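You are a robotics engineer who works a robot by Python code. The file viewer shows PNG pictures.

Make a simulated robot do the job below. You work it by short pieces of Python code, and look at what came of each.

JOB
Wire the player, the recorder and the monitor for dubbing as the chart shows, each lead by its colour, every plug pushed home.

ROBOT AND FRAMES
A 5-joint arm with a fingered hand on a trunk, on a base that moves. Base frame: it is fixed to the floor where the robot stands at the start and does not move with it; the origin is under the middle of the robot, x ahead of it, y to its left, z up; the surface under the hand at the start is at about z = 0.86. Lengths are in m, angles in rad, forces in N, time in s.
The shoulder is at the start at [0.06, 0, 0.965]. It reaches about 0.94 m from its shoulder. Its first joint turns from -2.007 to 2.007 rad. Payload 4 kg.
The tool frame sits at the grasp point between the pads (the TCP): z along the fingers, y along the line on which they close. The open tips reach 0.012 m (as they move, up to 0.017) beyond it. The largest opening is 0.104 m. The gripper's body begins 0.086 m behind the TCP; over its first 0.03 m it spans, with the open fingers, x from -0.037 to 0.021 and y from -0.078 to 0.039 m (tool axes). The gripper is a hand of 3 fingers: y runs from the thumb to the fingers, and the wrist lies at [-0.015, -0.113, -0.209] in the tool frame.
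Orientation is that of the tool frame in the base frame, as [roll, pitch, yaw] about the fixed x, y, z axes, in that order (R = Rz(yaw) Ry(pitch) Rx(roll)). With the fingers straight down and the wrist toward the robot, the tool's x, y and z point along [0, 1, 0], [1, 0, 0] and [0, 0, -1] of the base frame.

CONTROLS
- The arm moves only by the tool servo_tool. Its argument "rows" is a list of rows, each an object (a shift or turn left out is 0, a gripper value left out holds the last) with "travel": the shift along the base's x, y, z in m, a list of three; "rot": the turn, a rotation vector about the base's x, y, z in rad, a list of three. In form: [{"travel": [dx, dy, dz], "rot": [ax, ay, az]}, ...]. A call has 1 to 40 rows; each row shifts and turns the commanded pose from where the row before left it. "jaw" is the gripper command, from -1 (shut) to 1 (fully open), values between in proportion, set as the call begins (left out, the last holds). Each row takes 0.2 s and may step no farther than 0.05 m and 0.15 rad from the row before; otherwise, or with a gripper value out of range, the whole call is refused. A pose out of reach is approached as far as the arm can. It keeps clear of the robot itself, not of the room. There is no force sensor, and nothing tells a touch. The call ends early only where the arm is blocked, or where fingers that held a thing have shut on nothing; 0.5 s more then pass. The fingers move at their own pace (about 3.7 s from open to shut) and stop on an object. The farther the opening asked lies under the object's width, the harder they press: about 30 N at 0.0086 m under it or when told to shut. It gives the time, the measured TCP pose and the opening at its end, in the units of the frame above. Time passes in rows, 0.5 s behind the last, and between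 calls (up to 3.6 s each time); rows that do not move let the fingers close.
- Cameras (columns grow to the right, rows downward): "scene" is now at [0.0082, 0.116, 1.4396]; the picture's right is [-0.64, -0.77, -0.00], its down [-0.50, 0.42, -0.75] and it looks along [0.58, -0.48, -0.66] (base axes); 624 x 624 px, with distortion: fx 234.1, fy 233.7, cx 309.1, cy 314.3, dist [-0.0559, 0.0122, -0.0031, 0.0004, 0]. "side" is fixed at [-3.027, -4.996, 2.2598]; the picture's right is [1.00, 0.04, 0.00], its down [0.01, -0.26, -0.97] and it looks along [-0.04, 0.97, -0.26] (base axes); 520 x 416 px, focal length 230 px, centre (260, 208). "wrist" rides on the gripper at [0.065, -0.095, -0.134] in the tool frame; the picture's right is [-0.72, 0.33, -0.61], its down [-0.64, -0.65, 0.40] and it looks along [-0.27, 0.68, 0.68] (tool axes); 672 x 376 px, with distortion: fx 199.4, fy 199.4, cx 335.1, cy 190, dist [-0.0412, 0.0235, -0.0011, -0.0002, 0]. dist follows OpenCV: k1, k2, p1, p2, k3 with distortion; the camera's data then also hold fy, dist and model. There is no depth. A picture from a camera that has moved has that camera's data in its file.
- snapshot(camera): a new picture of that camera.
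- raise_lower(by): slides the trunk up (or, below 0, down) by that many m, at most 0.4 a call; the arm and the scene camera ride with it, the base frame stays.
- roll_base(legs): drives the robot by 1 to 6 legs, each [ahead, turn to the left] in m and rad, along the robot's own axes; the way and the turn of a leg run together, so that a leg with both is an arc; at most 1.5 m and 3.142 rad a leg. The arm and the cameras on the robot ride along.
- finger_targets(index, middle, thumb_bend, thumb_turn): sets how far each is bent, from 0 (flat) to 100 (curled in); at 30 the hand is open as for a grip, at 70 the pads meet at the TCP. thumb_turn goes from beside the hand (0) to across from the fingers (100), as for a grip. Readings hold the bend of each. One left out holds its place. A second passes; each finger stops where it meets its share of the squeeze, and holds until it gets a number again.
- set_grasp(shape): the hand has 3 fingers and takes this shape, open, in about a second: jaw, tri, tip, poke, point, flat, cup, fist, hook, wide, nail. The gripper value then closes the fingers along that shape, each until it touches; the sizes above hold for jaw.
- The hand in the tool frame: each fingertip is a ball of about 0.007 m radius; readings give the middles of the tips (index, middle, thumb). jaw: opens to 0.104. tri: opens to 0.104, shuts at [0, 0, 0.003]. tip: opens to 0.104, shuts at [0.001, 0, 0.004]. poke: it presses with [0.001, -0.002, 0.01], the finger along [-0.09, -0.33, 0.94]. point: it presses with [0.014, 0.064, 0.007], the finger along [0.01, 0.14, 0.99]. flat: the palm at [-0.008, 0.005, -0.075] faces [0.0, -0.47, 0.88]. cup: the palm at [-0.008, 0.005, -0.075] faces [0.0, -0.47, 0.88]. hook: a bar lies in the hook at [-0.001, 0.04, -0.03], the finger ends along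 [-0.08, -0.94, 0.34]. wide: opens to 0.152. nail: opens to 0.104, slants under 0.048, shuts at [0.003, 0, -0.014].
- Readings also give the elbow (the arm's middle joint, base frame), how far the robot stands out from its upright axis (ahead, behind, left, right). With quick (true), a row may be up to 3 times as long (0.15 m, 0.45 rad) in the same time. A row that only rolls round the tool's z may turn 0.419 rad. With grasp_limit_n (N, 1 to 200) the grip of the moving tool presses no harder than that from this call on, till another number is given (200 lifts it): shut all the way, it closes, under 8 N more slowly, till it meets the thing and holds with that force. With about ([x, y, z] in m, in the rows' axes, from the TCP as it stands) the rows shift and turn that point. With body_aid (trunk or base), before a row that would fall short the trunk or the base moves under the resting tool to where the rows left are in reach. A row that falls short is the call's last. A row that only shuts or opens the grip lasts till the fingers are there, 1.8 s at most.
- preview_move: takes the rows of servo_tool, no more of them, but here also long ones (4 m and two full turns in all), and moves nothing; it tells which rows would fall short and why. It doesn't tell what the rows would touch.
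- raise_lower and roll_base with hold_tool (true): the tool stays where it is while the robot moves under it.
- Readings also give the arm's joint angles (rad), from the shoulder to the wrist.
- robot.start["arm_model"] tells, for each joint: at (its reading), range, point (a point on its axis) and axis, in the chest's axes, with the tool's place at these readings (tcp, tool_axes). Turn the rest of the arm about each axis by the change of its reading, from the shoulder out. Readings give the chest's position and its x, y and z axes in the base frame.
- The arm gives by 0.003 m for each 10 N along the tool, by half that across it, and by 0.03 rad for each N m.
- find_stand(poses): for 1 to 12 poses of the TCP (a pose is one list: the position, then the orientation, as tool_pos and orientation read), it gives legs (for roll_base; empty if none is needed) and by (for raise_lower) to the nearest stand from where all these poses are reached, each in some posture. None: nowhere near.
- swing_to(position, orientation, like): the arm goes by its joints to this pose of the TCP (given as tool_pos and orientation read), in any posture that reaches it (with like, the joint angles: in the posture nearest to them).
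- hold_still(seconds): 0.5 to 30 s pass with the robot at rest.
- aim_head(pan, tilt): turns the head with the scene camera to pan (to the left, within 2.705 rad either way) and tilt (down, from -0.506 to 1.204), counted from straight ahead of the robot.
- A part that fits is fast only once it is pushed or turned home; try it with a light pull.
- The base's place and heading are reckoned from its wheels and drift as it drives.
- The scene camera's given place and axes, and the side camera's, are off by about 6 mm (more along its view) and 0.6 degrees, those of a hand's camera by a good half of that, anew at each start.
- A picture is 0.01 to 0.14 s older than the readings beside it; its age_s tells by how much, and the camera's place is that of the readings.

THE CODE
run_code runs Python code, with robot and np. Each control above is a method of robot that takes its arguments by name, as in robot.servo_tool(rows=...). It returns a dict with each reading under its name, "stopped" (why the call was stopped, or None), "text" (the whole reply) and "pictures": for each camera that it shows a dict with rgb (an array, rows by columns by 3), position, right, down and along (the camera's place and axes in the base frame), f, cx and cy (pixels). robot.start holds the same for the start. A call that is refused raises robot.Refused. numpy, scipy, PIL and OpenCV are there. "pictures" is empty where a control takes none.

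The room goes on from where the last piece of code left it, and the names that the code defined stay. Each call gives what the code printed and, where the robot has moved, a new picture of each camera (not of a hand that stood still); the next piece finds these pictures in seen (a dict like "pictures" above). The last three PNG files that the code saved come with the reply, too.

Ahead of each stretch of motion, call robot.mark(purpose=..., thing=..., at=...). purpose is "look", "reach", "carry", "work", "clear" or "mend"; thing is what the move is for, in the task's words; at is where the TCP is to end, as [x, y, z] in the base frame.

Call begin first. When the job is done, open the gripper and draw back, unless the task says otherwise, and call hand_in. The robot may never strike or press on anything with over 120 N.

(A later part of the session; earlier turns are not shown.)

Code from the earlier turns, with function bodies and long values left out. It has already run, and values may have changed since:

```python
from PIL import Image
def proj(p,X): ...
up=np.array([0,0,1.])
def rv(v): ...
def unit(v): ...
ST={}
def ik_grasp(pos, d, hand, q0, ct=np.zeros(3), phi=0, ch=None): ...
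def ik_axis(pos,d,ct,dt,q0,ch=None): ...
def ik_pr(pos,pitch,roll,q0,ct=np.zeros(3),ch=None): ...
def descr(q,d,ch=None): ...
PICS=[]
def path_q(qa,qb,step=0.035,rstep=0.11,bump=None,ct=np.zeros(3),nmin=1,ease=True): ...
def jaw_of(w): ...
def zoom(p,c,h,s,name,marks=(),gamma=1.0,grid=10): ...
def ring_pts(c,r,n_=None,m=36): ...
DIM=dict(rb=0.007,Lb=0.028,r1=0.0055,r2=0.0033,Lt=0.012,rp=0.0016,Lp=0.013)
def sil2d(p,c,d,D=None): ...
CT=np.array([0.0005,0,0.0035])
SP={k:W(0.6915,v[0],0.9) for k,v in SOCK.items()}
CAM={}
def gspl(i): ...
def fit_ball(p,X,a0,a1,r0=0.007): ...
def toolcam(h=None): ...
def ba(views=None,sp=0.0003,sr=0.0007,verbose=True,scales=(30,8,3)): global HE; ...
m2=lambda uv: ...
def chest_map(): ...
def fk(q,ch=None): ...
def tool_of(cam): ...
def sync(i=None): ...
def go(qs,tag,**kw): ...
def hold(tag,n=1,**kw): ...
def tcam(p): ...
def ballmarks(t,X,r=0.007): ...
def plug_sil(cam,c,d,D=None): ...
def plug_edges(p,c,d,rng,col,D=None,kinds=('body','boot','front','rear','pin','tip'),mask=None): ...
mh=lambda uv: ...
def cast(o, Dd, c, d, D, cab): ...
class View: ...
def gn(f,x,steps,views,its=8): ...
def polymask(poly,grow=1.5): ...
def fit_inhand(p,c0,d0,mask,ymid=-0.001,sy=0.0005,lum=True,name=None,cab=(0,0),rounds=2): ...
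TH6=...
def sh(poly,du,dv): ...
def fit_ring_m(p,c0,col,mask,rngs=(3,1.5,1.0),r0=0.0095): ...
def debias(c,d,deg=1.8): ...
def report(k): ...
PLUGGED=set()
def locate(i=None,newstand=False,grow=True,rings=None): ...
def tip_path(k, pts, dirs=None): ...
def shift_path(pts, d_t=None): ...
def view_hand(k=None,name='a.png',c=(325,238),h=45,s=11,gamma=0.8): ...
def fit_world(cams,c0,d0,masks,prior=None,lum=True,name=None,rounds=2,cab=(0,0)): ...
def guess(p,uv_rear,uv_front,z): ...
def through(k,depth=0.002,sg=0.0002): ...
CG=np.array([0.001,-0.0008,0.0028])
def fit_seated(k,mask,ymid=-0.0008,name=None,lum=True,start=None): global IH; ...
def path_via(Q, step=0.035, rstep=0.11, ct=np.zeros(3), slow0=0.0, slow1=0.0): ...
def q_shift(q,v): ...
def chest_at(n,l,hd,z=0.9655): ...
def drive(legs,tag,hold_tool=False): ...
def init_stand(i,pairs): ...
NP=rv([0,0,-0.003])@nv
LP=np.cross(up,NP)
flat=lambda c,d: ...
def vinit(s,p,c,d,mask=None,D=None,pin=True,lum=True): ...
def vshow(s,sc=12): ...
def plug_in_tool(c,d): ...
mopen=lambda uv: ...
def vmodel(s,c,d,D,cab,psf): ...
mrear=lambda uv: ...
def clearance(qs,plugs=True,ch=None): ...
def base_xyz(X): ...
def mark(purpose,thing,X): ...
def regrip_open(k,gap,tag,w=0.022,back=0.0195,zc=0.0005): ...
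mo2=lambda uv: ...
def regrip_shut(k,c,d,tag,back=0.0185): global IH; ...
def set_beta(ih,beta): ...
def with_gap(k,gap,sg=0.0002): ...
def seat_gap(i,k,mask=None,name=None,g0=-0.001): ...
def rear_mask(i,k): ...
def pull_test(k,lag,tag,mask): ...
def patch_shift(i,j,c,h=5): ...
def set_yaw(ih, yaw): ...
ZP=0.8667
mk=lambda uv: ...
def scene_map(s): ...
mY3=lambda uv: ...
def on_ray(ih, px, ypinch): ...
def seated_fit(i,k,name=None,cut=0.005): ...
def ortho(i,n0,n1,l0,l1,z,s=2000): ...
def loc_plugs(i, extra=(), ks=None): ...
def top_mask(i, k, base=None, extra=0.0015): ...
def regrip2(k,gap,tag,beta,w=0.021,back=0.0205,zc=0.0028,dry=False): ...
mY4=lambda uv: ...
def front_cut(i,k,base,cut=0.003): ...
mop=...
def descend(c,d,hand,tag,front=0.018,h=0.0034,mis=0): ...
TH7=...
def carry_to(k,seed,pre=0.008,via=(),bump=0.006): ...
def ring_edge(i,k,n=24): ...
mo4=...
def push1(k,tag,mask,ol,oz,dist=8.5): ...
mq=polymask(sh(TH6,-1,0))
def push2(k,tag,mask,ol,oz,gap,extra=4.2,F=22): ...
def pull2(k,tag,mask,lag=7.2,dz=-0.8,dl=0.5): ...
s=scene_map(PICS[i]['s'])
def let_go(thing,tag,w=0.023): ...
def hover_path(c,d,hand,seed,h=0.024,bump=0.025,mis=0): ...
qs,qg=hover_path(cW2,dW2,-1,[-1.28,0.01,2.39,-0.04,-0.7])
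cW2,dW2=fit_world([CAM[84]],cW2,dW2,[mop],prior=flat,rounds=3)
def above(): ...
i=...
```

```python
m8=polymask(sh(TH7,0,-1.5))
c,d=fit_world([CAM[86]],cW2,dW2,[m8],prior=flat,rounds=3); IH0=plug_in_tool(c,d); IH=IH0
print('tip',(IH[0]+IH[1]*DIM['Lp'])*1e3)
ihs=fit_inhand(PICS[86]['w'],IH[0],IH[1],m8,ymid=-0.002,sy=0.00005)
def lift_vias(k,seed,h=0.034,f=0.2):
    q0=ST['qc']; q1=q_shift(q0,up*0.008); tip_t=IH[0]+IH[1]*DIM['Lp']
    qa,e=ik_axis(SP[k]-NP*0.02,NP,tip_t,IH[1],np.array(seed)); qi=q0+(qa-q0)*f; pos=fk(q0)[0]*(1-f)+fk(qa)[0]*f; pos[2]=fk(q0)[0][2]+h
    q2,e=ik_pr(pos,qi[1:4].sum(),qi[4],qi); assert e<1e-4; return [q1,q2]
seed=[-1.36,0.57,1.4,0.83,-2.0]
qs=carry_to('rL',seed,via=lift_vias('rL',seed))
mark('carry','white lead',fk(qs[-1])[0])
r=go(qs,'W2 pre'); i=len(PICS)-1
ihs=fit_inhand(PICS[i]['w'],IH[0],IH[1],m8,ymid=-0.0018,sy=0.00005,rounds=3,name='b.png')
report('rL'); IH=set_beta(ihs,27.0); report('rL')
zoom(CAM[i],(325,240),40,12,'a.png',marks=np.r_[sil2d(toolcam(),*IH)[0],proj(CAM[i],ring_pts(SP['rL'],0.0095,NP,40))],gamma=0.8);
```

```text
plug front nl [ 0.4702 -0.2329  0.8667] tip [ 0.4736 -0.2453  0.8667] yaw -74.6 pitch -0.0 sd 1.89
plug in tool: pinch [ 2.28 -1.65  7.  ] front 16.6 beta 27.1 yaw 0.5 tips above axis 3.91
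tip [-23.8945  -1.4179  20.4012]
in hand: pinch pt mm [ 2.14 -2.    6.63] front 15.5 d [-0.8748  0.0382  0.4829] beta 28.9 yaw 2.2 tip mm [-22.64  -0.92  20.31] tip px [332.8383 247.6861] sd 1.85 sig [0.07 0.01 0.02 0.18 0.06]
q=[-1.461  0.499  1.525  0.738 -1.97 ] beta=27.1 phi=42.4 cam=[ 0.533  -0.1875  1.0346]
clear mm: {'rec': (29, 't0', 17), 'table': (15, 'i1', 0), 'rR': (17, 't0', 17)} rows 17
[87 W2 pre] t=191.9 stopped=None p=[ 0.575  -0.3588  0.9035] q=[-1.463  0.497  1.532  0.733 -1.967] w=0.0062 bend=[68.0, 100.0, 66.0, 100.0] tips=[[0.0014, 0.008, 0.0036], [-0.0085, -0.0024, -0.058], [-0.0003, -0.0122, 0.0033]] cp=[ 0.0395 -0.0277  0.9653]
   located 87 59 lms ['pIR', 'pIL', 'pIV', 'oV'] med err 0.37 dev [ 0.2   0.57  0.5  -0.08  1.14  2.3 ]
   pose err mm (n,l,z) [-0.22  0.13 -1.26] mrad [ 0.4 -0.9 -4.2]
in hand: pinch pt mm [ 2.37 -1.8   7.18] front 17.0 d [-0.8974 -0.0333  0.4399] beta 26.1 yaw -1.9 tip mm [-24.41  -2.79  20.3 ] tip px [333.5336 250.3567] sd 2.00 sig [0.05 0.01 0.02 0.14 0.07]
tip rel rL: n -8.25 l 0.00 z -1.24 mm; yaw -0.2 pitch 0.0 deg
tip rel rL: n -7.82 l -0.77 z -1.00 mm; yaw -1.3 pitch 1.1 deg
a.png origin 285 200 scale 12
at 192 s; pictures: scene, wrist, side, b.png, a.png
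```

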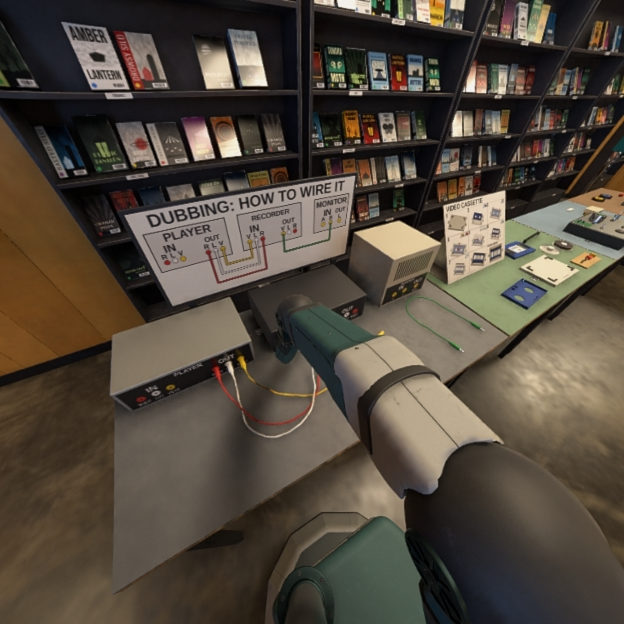

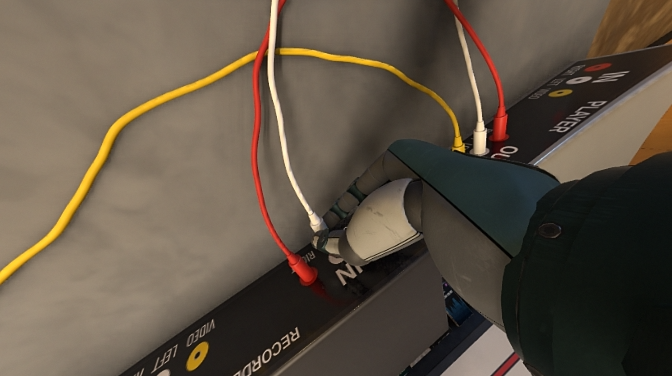

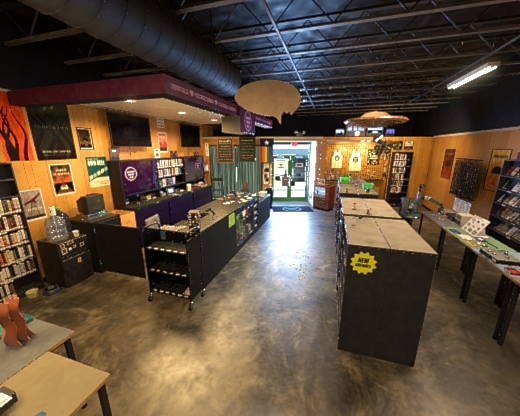

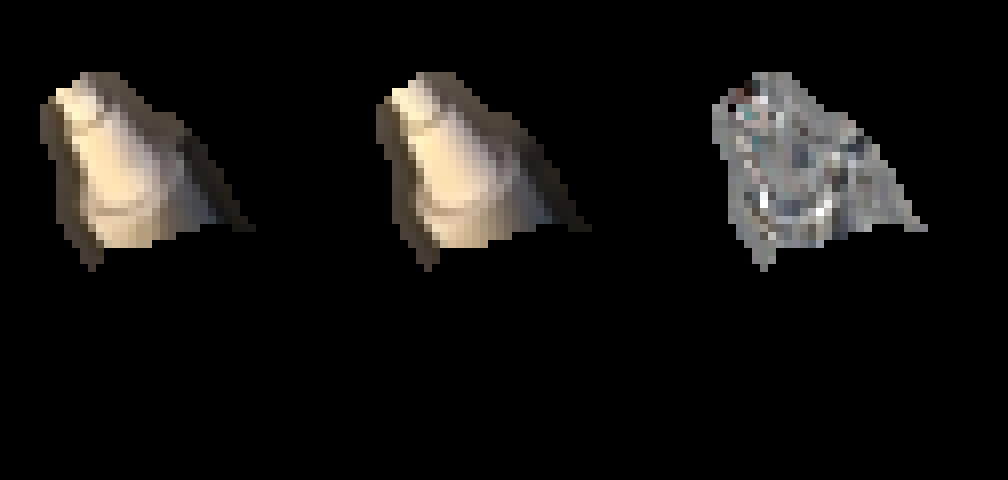

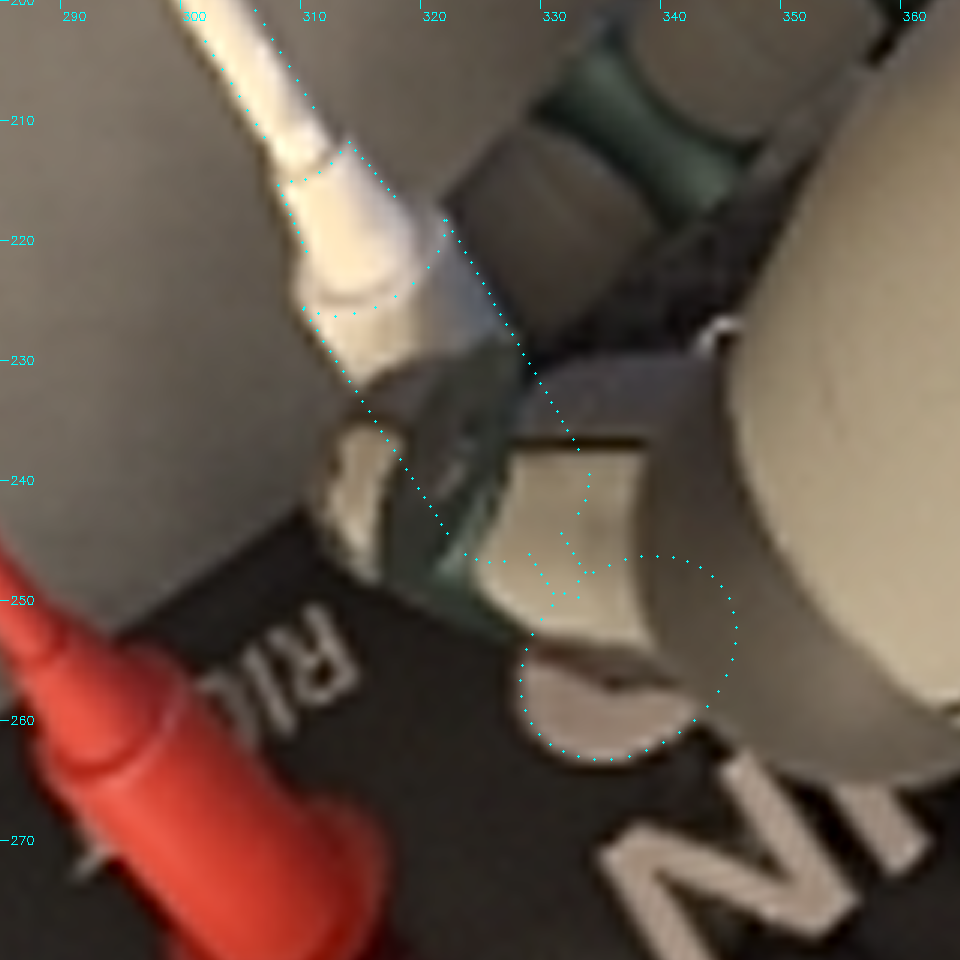

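```python
ims=[zoom(tcam(PICS[j]['w']),(318,222),20,18,None,gamma=1.0,marks=sil2d(toolcam(),*IH0)[0]) for j in (86,87)]
Image.fromarray(np.hstack(ims)).save('a.png')
print([(o[0],o[2]) for o in ring_edge(87,'rL') if 75<=o[0]<=210]); print([o[2] for o in ring_edge(87,'oV')])
seat_gap(87,'rR',rear_mask(87,'rR'),g0=0); seated_fit(87,'rR');
```

```text
[(75, None), (90, np.float64(9.5)), (105, np.float64(9.6)), (120, np.float64(9.9)), (135, np.float64(9.7)), (150, np.float64(9.6)), (165, np.float64(9.7)), (180, np.float64(9.7)), (195, np.float64(9.7)), (210, np.float64(9.8))]
[np.float64(9.4), np.float64(9.5), np.float64(9.3), np.float64(9.5), np.float64(9.6), np.float64(9.5), np.float64(9.6), np.float64(9.5), np.float64(9.5), np.float64(9.4), np.float64(9.5), np.float64(9.4), np.float64(9.5), np.float64(9.3), np.float64(9.4), np.float64(9.4), np.float64(9.4), np.float64(9.4), np.float64(9.5), np.float64(9.5), np.float64(9.5), np.float64(9.4), np.float64(9.3), np.float64(9.5)]
plug front nl [ 0.6911 -0.2189  0.9007] tip [ 0.7039 -0.2189  0.9007] yaw 0.2 pitch -0.0 sd 1.95
rR seated gap 0.10 mm
plug front nl [ 0.6913 -0.2193  0.9007] tip [ 0.7041 -0.2194  0.9007] yaw -0.4 pitch 0.0 sd 1.76
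   87 rR n 0.06 l -0.38
at 192 s; pictures: a.png
```

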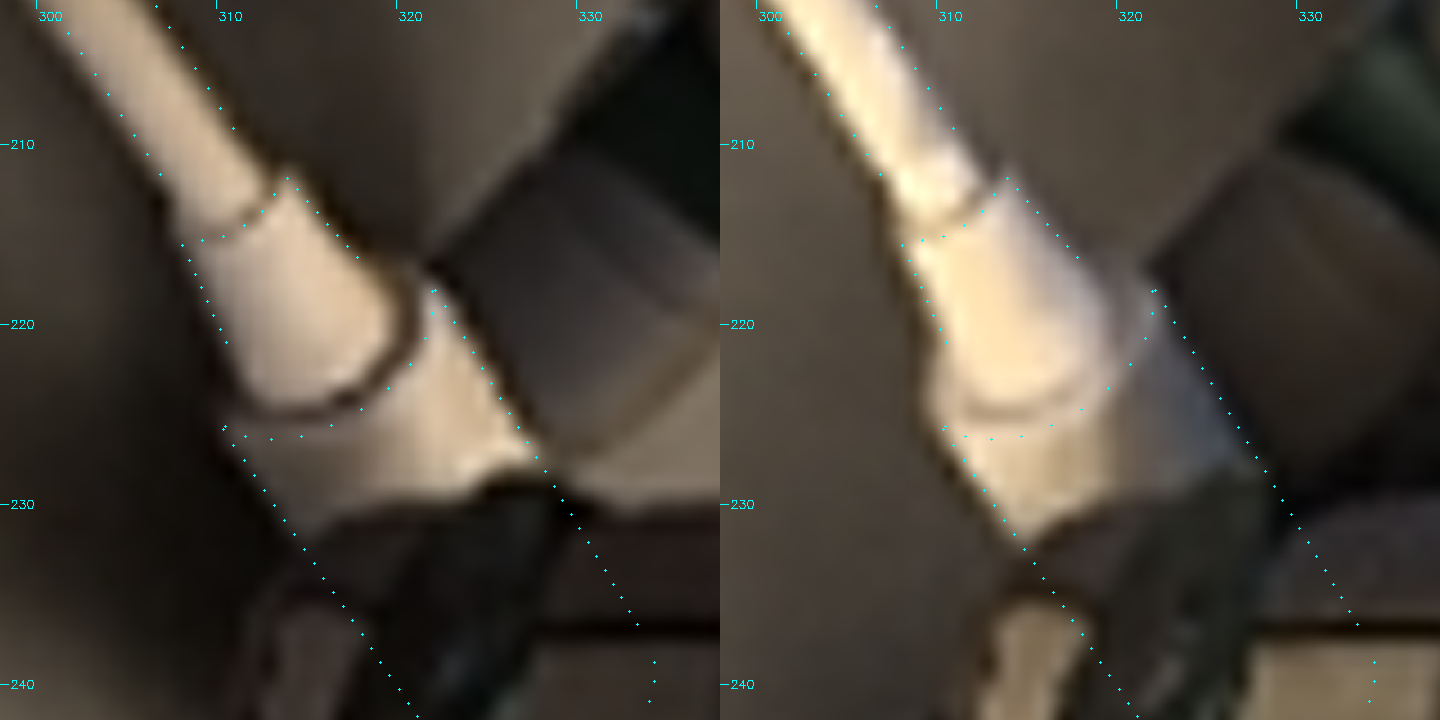

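```python
IH=(0.6*IH0[0]+0.4*IH[0],unit(0.6*IH0[1]+0.4*IH[1])); report('rL')
def tip_err(k):
    e=ST['P']+ST['RR']@(IH[0]+IH[1]*DIM['Lp'])-SP[k]; return np.array([e@NP,e@LP,e[2]])*1e3
al,az=-0.25,0.1
mark('work','white lead',fk(tip_path('rL',[(4.8,0,0)])[-1])[0])
r=go(tip_path('rL',[(-5.5,al,az),(-3.5,al,az),(-2,al,az)]),'W2 near'); report('rL')
if np.hypot(*(tip_err('rL')[1:]-[al,az]))<0.9 and ST['w']>0.004:
    r=go(tip_path('rL',[(-0.6,al,az),(1.0,al,az),(3.0,al,az),(4.8,al,az)]),'W2 half'); report('rL')
    view_hand('rL',c=(325,238),h=40,s=12,gamma=0.9)
    ol,oz,gap=fit_seated('rL',m8,ymid=-0.0018)
```

```text
tip rel rL: n -8.07 l -0.31 z -1.14 mm; yaw -0.7 pitch 0.5 deg
[88 W2 near] t=192.8 stopped=None p=[ 0.5818 -0.3604  0.9045] q=[-1.464  0.517  1.491  0.766 -1.976] w=0.0062 bend=[68.0, 100.0, 66.0, 100.0] tips=[[0.0014, 0.008, 0.0036], [-0.0085, -0.0024, -0.058], [0.0002, -0.0122, 0.0014]] cp=[ 0.0397 -0.0278  0.9652]
   located 88 76 lms ['pIR', 'pIL', 'pIV', 'oV'] med err 0.26 dev [-0.51 -0.41  0.4  -0.23 -2.54  1.51]
   pose err mm (n,l,z) [0.45 0.72 0.87] mrad [ 3.   4.7 -2.2]
tip rel rL: n -1.59 l 0.41 z 0.79 mm; yaw -0.1 pitch -0.3 deg
at 193 s; pictures: scene, wrist, side
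```

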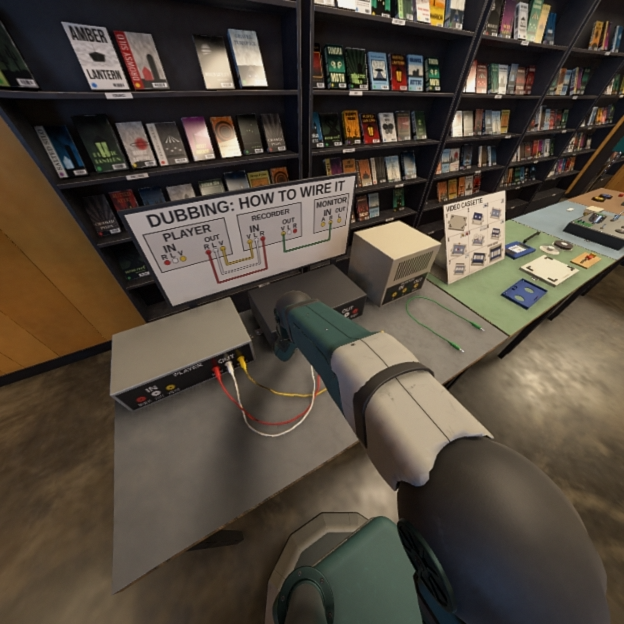

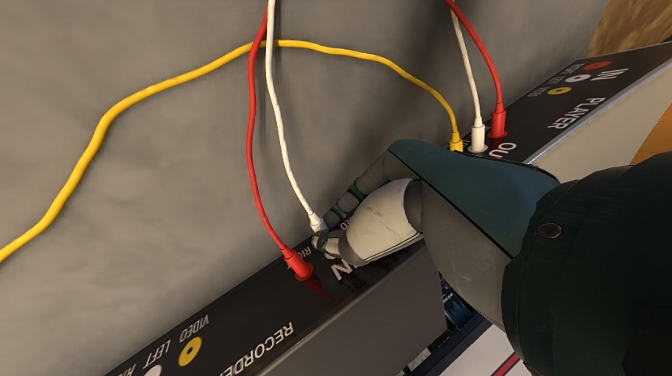

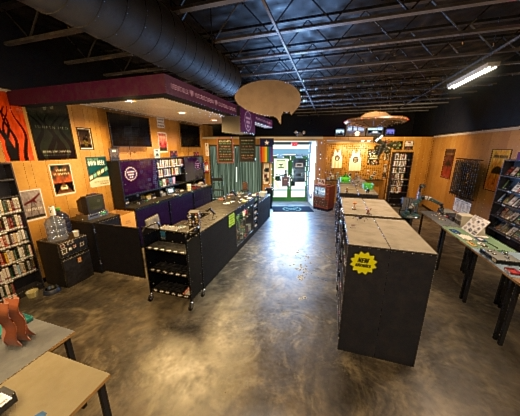

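```python
ih88=fit_inhand(PICS[88]['w'],ihs[0],ihs[1],m8,ymid=-0.0018,sy=0.00005,rounds=3)
assert np.linalg.norm((ih88[0]-ih88[1]*0.03)-(ihs[0]-ihs[1]*0.03))<0.0006
r=go(tip_path('rL',[(-0.8,al,az),(0.8,al,az),(2.8,al,az),(4.8,al,az)]),'W2 half'); report('rL')
view_hand('rL',c=(325,238),h=40,s=12,gamma=0.9)
ol,oz,gap=fit_seated('rL',m8,ymid=-0.0018)
```

```text
in hand: pinch pt mm [ 2.33 -1.8   7.14] front 17.0 d [-0.8998 -0.0335  0.435 ] beta 25.8 yaw -1.9 tip mm [-24.46  -2.8   20.09] tip px [333.701  250.3485] sd 1.94 sig [0.05 0.01 0.02 0.13 0.06]
[89 W2 half] t=194.1 stopped=None p=[ 0.5864 -0.3647  0.9042] q=[-1.463  0.532  1.473  0.763 -1.977] w=0.0062 bend=[68.0, 100.0, 66.0, 100.0] tips=[[0.0014, 0.008, 0.0036], [-0.0085, -0.0024, -0.058], [0.0002, -0.0122, 0.0014]] cp=[ 0.0394 -0.0276  0.9652]
   located 89 81 lms ['pIR', 'pIL', 'pIV', 'oV'] med err 0.28 dev [-0.36  0.18  0.38 -1.11 -1.28  2.86]
   pose err mm (n,l,z) [-1.28 -0.49 -0.26] mrad [-0.9 -1.9 -1.5]
tip rel rL: n 3.53 l -0.79 z -0.10 mm; yaw -0.1 pitch 0.1 deg
a.png origin 285 198 scale 12
plug front nl [ 0.6815 -0.1853  0.9007] tip [ 0.6943 -0.185   0.9007] yaw 1.2 pitch 0.1 sd 1.99
pinch [ 2.8935 -1.6407  6.6752] front 17.0 GAP 9.78 mm pinch off axis l -0.64 z -0.03
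at 194 s; pictures: scene, wrist, side, a.png
```

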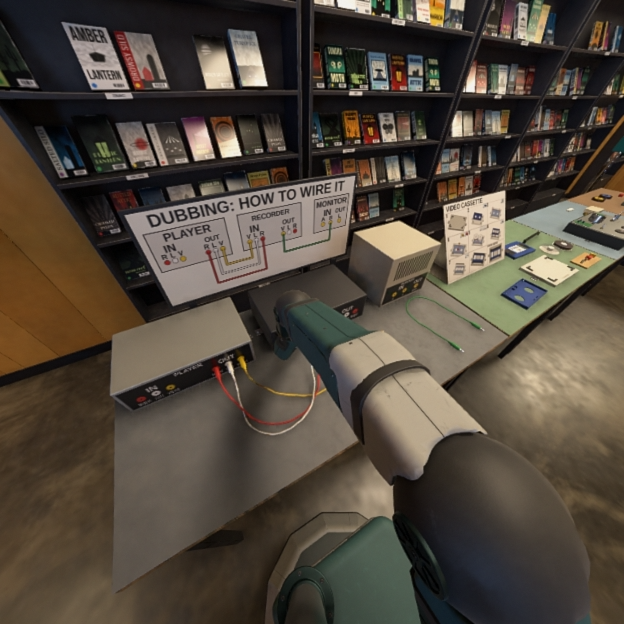

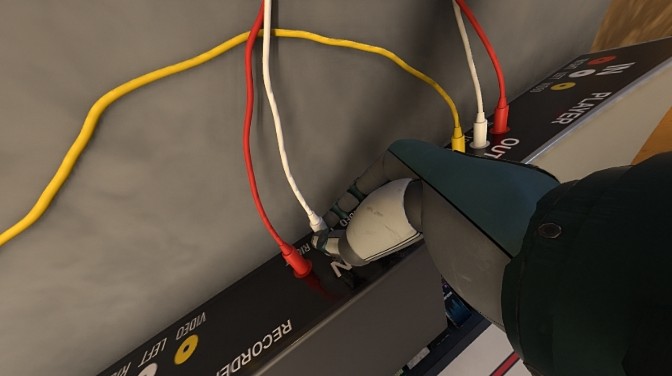

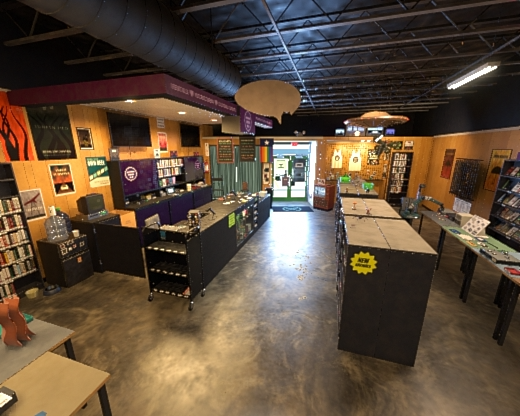

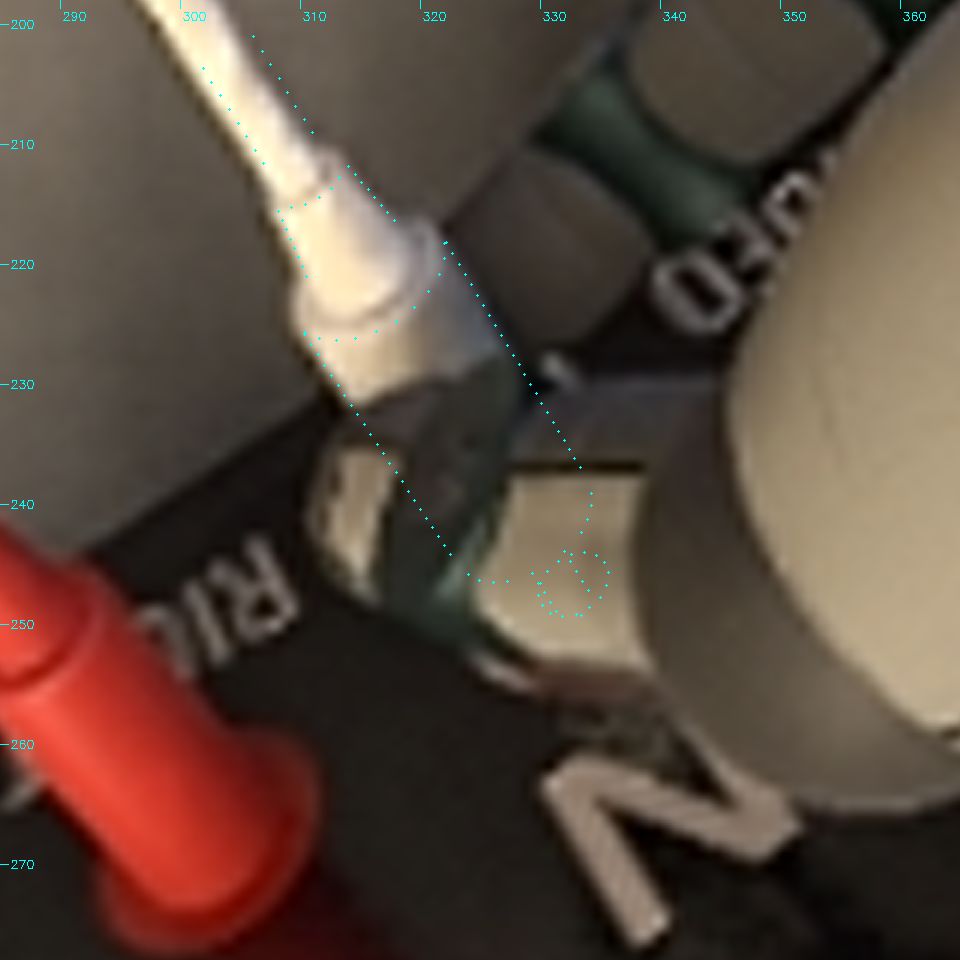

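```python
def regrip2(k,gap,tag,beta,w=0.021,back=0.0205,zc=0.0026,drop=0.0018,dry=False):
    dt=NP@ST['RR']; b=np.radians(beta); dt=unit([np.sign(dt[0])*np.cos(b),0.35*dt[1],np.sin(b)])
    qb,e=ik_axis(SP[k]-NP*(gap+back)-up*drop,NP,np.array([0.0005,-0.0008,zc]),dt,ST['qc']); assert e<1e-4
    qs=path_q(ST['qc'],qb,step=0.004,rstep=0.08,ct=CG); clearance(qs); print(descr(qb,NP))
    if dry: return
    return go([qs[0]]*2+qs,tag,jaw=jaw_of(w))
r=go(shift_path([(0.9,0.3,0),(1.8,0.4,0)]),'W2 nudge')
ol,oz,gap=fit_seated('rL',m8,ymid=-0.0018)
view_hand('rL',name='b.png',c=(325,238),h=40,s=12,gamma=0.9)
if gap<9.9 and ST['w']>0.003:
    r=regrip2('rL',gap*1e-3,'W2 regrip open',26)
    i=len(PICS)-1; c0=SP['rL']-NP*(gap*1e-3)
    c,d=fit_world([CAM[i]],c0,unit(NP+up*0.06),[mo4],prior=with_gap('rL',gap*1e-3),rounds=3); IH=plug_in_tool(c,d)
    zoom(CAM[i],(320,236),40,12,'a.png',marks=sil2d(CAM[i],c,d)[0],gamma=0.9)
```

```text
[90 W2 nudge] t=194.6 stopped=None p=[ 0.589  -0.3648  0.9049] q=[-1.464  0.536  1.466  0.766 -1.977] w=0.0062 bend=[68.0, 100.0, 66.0, 100.0] tips=[[0.0014, 0.008, 0.0036], [-0.0085, -0.0024, -0.058], [0.0009, -0.0121, 0.0022]] cp=[ 0.0393 -0.0276  0.9652]
   located 90 80 lms ['pIR', 'pIL', 'pIV', 'oV'] med err 0.22 dev [-0.35 -0.38  0.79  0.06 -2.    1.93]
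   pose err mm (n,l,z) [-0.54 -0.09 -0.49] mrad [ 0.6  1.1 -0.2]
plug front nl [ 0.6823 -0.1851  0.9005] tip [ 0.6951 -0.185   0.9007] yaw 0.7 pitch 1.0 sd 2.11
pinch [ 2.8747 -1.6963  6.6657] front 16.5 GAP 9.02 mm pinch off axis l -0.36 z -0.47
b.png origin 285 198 scale 12
clear mm: {'player': (57, 'palm', 0), 'rec': (16, 't0', 0), 'table': (24, 'i1', 2), 'rR': (12, 't0', 2)} rows 2
q=[-1.456  0.541  1.467  0.774 -1.969] beta=26.0 phi=42.3 cam=[ 0.5439 -0.1907  1.0322]
[91 W2 regrip open] t=196.7 stopped=None p=[ 0.5846 -0.367   0.9008] q=[-1.457  0.541  1.468  0.77  -1.974] w=0.0215 bend=[61.0, 93.0, 62.0, 100.0] tips=[[-0.0002, 0.0175, 0.004], [-0.0085, -0.0042, -0.0482], [-0.0003, -0.0183, 0.0035]] cp=[ 0.0396 -0.0277  0.9652]
   located 91 80 lms ['pIR', 'pIL', 'pIV', 'oV'] med err 0.27 dev [ 0.64 -0.11  0.26 -0.57 -1.01  2.02]
   pose err mm (n,l,z) [ 2.08 -0.45  0.3 ] mrad [-2.1 -3.   3.3]
plug front nl [ 0.6822 -0.1852  0.8999] tip [ 0.695  -0.185   0.9008] yaw 1.3 pitch 3.9 sd 1.99
plug in tool: pinch [ 0.4  -0.63  3.22] front 18.1 beta 22.5 yaw -1.7 tips above axis 31.36
a.png origin 280 196 scale 12
at 197 s; pictures: scene, wrist, side, b.png, a.png
```

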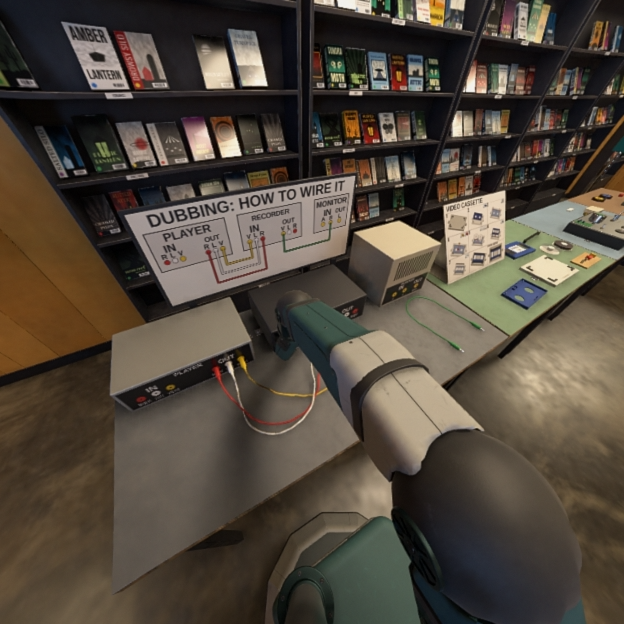

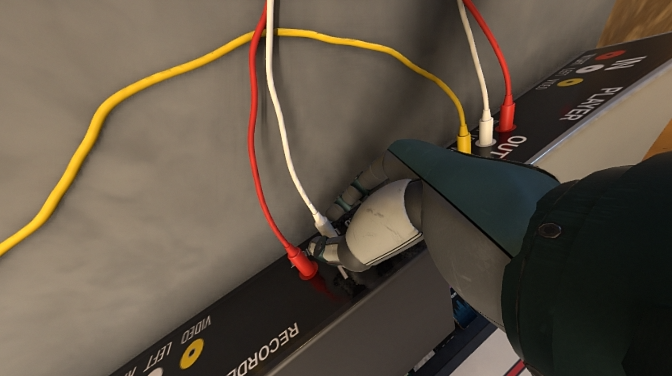

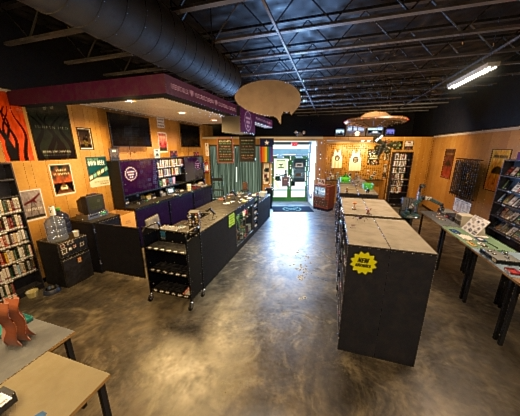

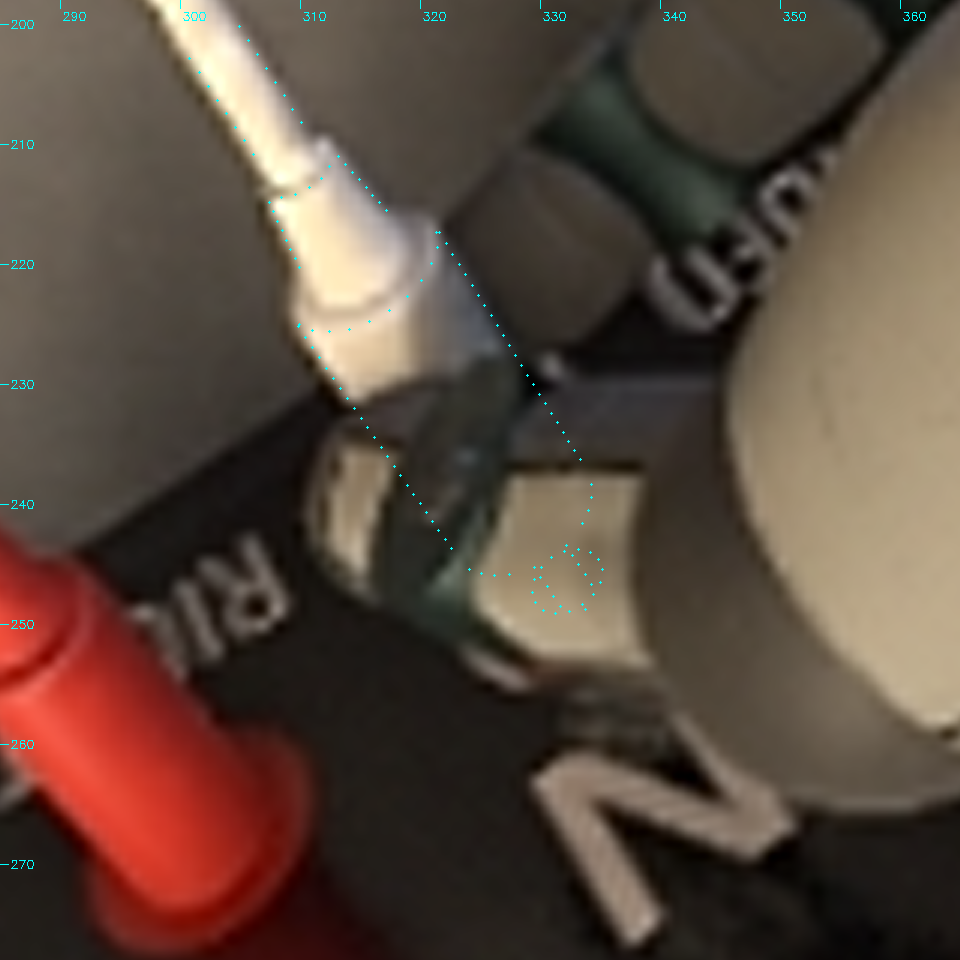

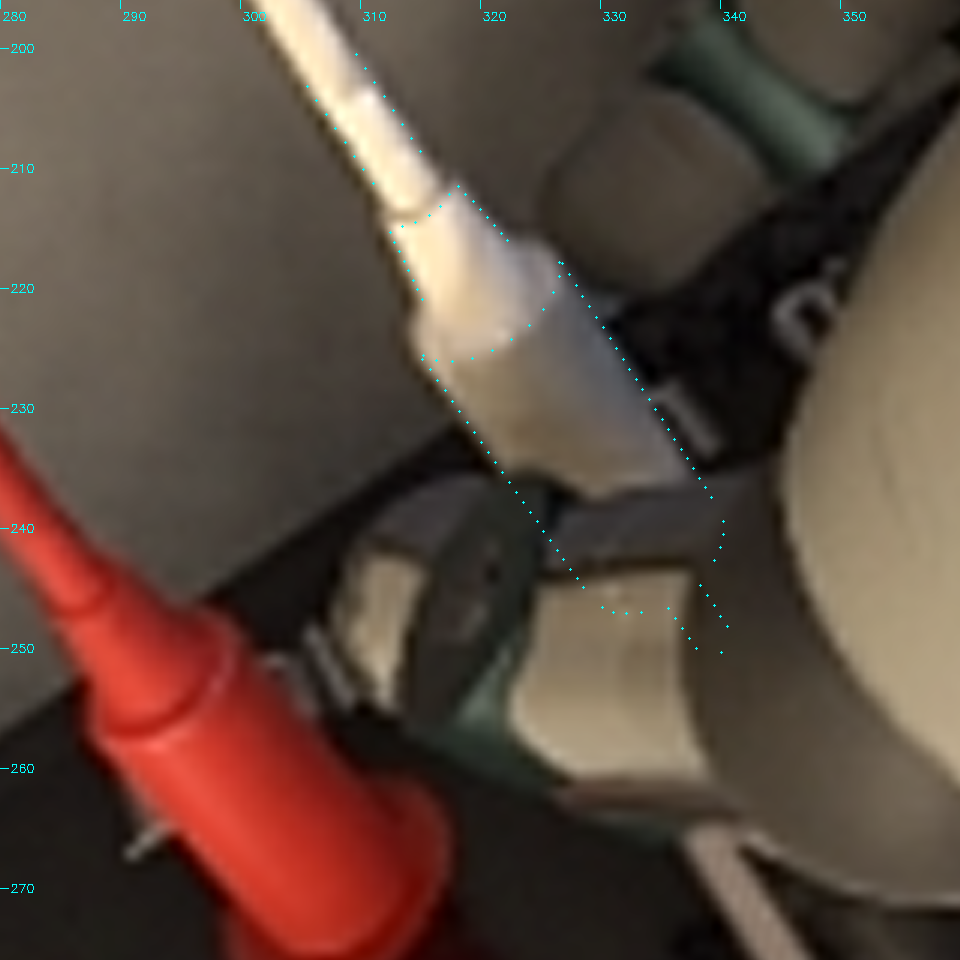

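```python
qs=shift_path([(-1.0,0,0)]); qs=qs+[qs[-1]]*4
r=go(qs,'W2 regrip shut',jaw=-1,grasp_limit_n=8); IH=plug_in_tool(c,d)
ym=float(ST['tips'][0,1]+ST['tips'][2,1])/2
ol,oz,gap=fit_seated('rL',polymask(sh(TH6,0,1.5)),ymid=ym)
view_hand('rL',name='b.png',c=(325,235),h=40,s=12,gamma=0.9)
def pinch_z(): return (IH[0]+IH[1]*((CG-IH[0])@IH[1]))[2]*1e3
if 1.5<pinch_z()<4.3 and ST['w']>0.006:
    ol,oz,gap=push1('rL','W2 push',mq,ol,oz-0.8)
    view_hand('rL',c=(325,235),h=40,s=12,gamma=0.9)
```

```text
[92 W2 regrip shut] t=198.1 stopped=None p=[ 0.584  -0.3662  0.8998] q=[-1.457  0.539  1.471  0.768 -1.972] w=0.0072 bend=[67.0, 96.0, 66.0, 100.0] tips=[[0.0012, 0.0095, 0.0041], [-0.0077, -0.0038, -0.053], [-0.0003, -0.012, 0.003]] cp=[ 0.0396 -0.0277  0.9653]
   located 92 80 lms ['pIR', 'pIL', 'pIV', 'oV'] med err 0.24 dev [-0.61  0.35  0.26  0.46 -0.76  2.05]
   pose err mm (n,l,z) [ 0.39  0.59 -0.16] mrad [-0.   0.  -0.5]
plug in tool: pinch [ 0.54 -1.15  3.51] front 18.7 beta 22.5 yaw -1.7 tips above axis 31.21
plug front nl [ 0.6817 -0.1853  0.8999] tip [ 0.6945 -0.185   0.9008] yaw 1.5 pitch 4.0 sd 1.98
pinch [ 1.2296 -1.2056  3.3307] front 18.9 GAP 9.54 mm pinch off axis l -0.81 z -2.10
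b.png origin 285 195 scale 12
[93 W2 push] t=199.6 stopped=None p=[ 0.5896 -0.3671  0.9028] q=[-1.459  0.555  1.438  0.791 -1.97 ] w=0.0069 bend=[68.0, 100.0, 66.0, 100.0] tips=[[0.0023, 0.0091, 0.0037], [-0.0086, -0.0025, -0.0578], [0.0006, -0.012, 0.002]] cp=[ 0.0391 -0.0276  0.9652]
   located 93 82 lms ['pIR', 'pIL', 'pIV', 'oV'] med err 0.27 dev [ 0.59  1.34 -0.91 -2.43  0.27  1.  ]
   pose err mm (n,l,z) [-3.46 -0.22 -0.64] mrad [ 0.9  0.5 -0.5]
plug front nl [ 0.686  -0.185   0.9007] tip [ 0.6988 -0.185   0.9007] yaw 0.1 pitch 0.3 sd 2.14
pinch [ 1.2822 -0.8845  3.3796] front 18.1 GAP 5.25 mm pinch off axis l -0.04 z -0.11
a.png origin 285 195 scale 12
at 200 s; pictures: scene, wrist, side, b.png, a.png
```

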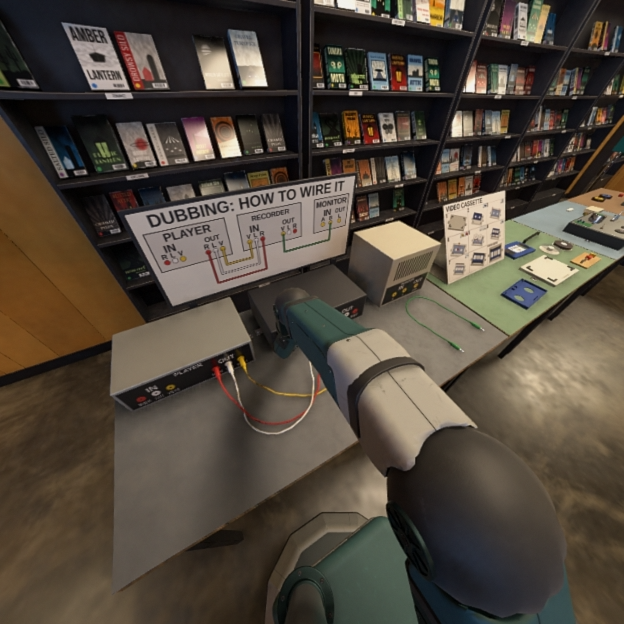

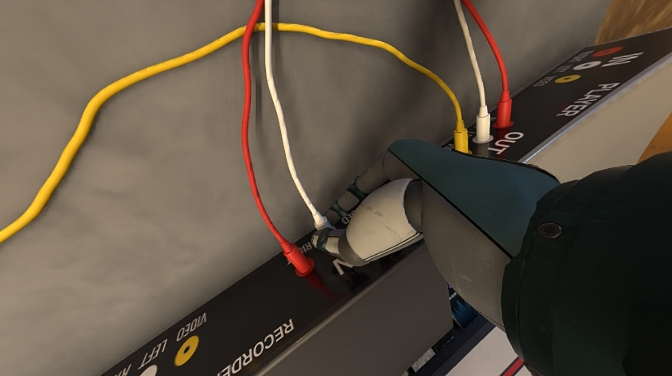

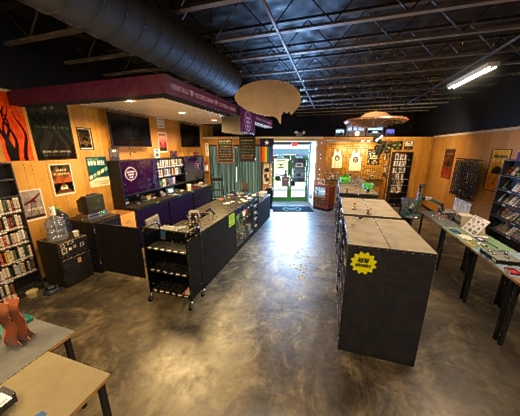

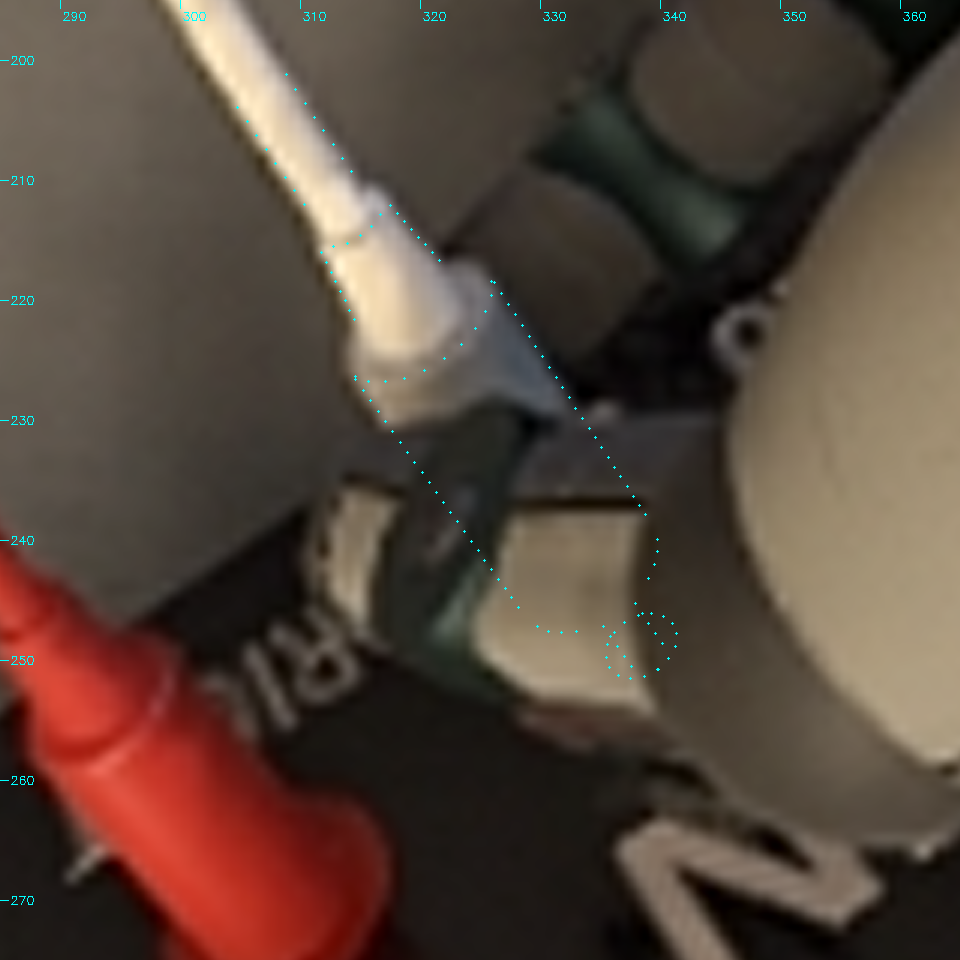

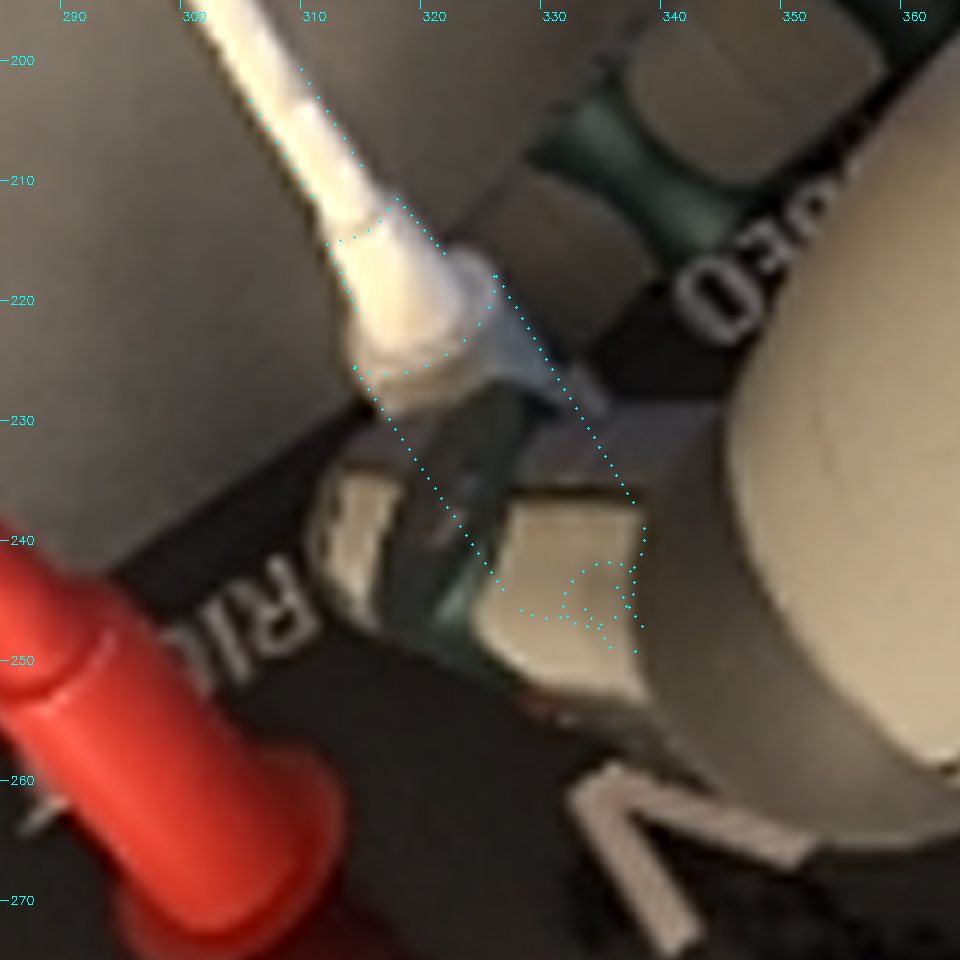

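```python
def seat_gap(i,k,mask=None,name=None,g0=-0.001):
    th=through(k); c,d=fit_world([CAM[i]],SP[k]-NP*g0,NP,[mask],prior=lambda c,d:th(c,d)+[d[2]/0.001,d@LP/0.002],name=name); g=(SP[k]-c)@NP*1e3; print(k,'seated gap %.2f mm'%g); ST['gap']=g; return g
ol,oz,gap=push2('rL','W2 home',mq,ol,oz,gap)
view_hand('rL',name='b.png',c=(320,238),h=40,s=12,gamma=0.9)
if ST['gap']<0.35:
    pull2('rL','W2 pull',polymask(sh(TH6,0,1.5))); i=len(PICS)-1
    zoom(CAM[i],(320,238),40,12,'a.png',marks=sil2d(CAM[i],SP['rL'],NP)[0],gamma=0.9); plug_in_tool(SP['rL'],NP)
```

```text
[94 W2 home] t=200.9 stopped=None p=[ 0.5958 -0.3689  0.9018] q=[-1.463  0.579  1.396  0.812 -1.969] w=0.0061 bend=[68.0, 100.0, 66.0, 100.0] tips=[[0.0011, 0.0081, 0.0037], [-0.008, -0.0023, -0.0589], [0.0019, -0.0122, 0.0025]] cp=[ 0.0391 -0.0276  0.9646]
   located 94 80 lms ['pIR', 'pIL', 'pIV', 'oV'] med err 0.23 dev [ 0.24  0.83  0.28 -2.36 -1.32  0.99]
   pose err mm (n,l,z) [-2.85  0.51 -0.1 ] mrad [ 1.9  5.6 -0.3]
plug front nl [ 0.6917 -0.1849  0.9007] tip [ 0.7045 -0.185   0.9007] yaw -0.2 pitch 0.0 sd 2.18
rL seated gap -0.39 mm
lag added 2.9
plug front nl [ 0.692  -0.185   0.9007] tip [ 0.7048 -0.1852  0.9009] yaw -0.5 pitch 0.7 sd 2.13
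pinch [ 1.4101 -1.0945  3.6376] front 17.5 GAP -0.74 mm pinch off axis l 0.15 z -0.19
b.png origin 280 198 scale 12
[95 W2 pull] t=202.4 stopped=None p=[ 0.5926 -0.3677  0.9031] q=[-1.461  0.559  1.431  0.789 -1.97 ] w=0.0049 bend=[66.0, 99.0, 66.0, 100.0] tips=[[0.0015, 0.0101, 0.0049], [-0.0081, -0.003, -0.0556], [-0.0011, -0.0132, 0.0021]] cp=[ 0.0396 -0.0289  0.9655]
   located 95 82 lms ['pIR', 'pIL', 'pIV', 'oV'] med err 0.19 dev [ 0.6  -0.13  0.33 -0.92 -0.45  1.64]
   pose err mm (n,l,z) [ 6.34 -0.22  1.05] mrad [-3.3 -7.2  1.7]
plug front nl [ 0.6915 -0.185   0.9007] tip [ 0.7043 -0.1851  0.9007] yaw 0.0 pitch 0.0 sd 2.03
rL seated gap -0.26 mm
a.png origin 280 198 scale 12
plug in tool: pinch [ 0.89 -1.38  4.28] front 19.3 beta 26.3 yaw 0.0 tips above axis 33.72
at 202 s; pictures: scene, wrist, side, b.png, a.png
```

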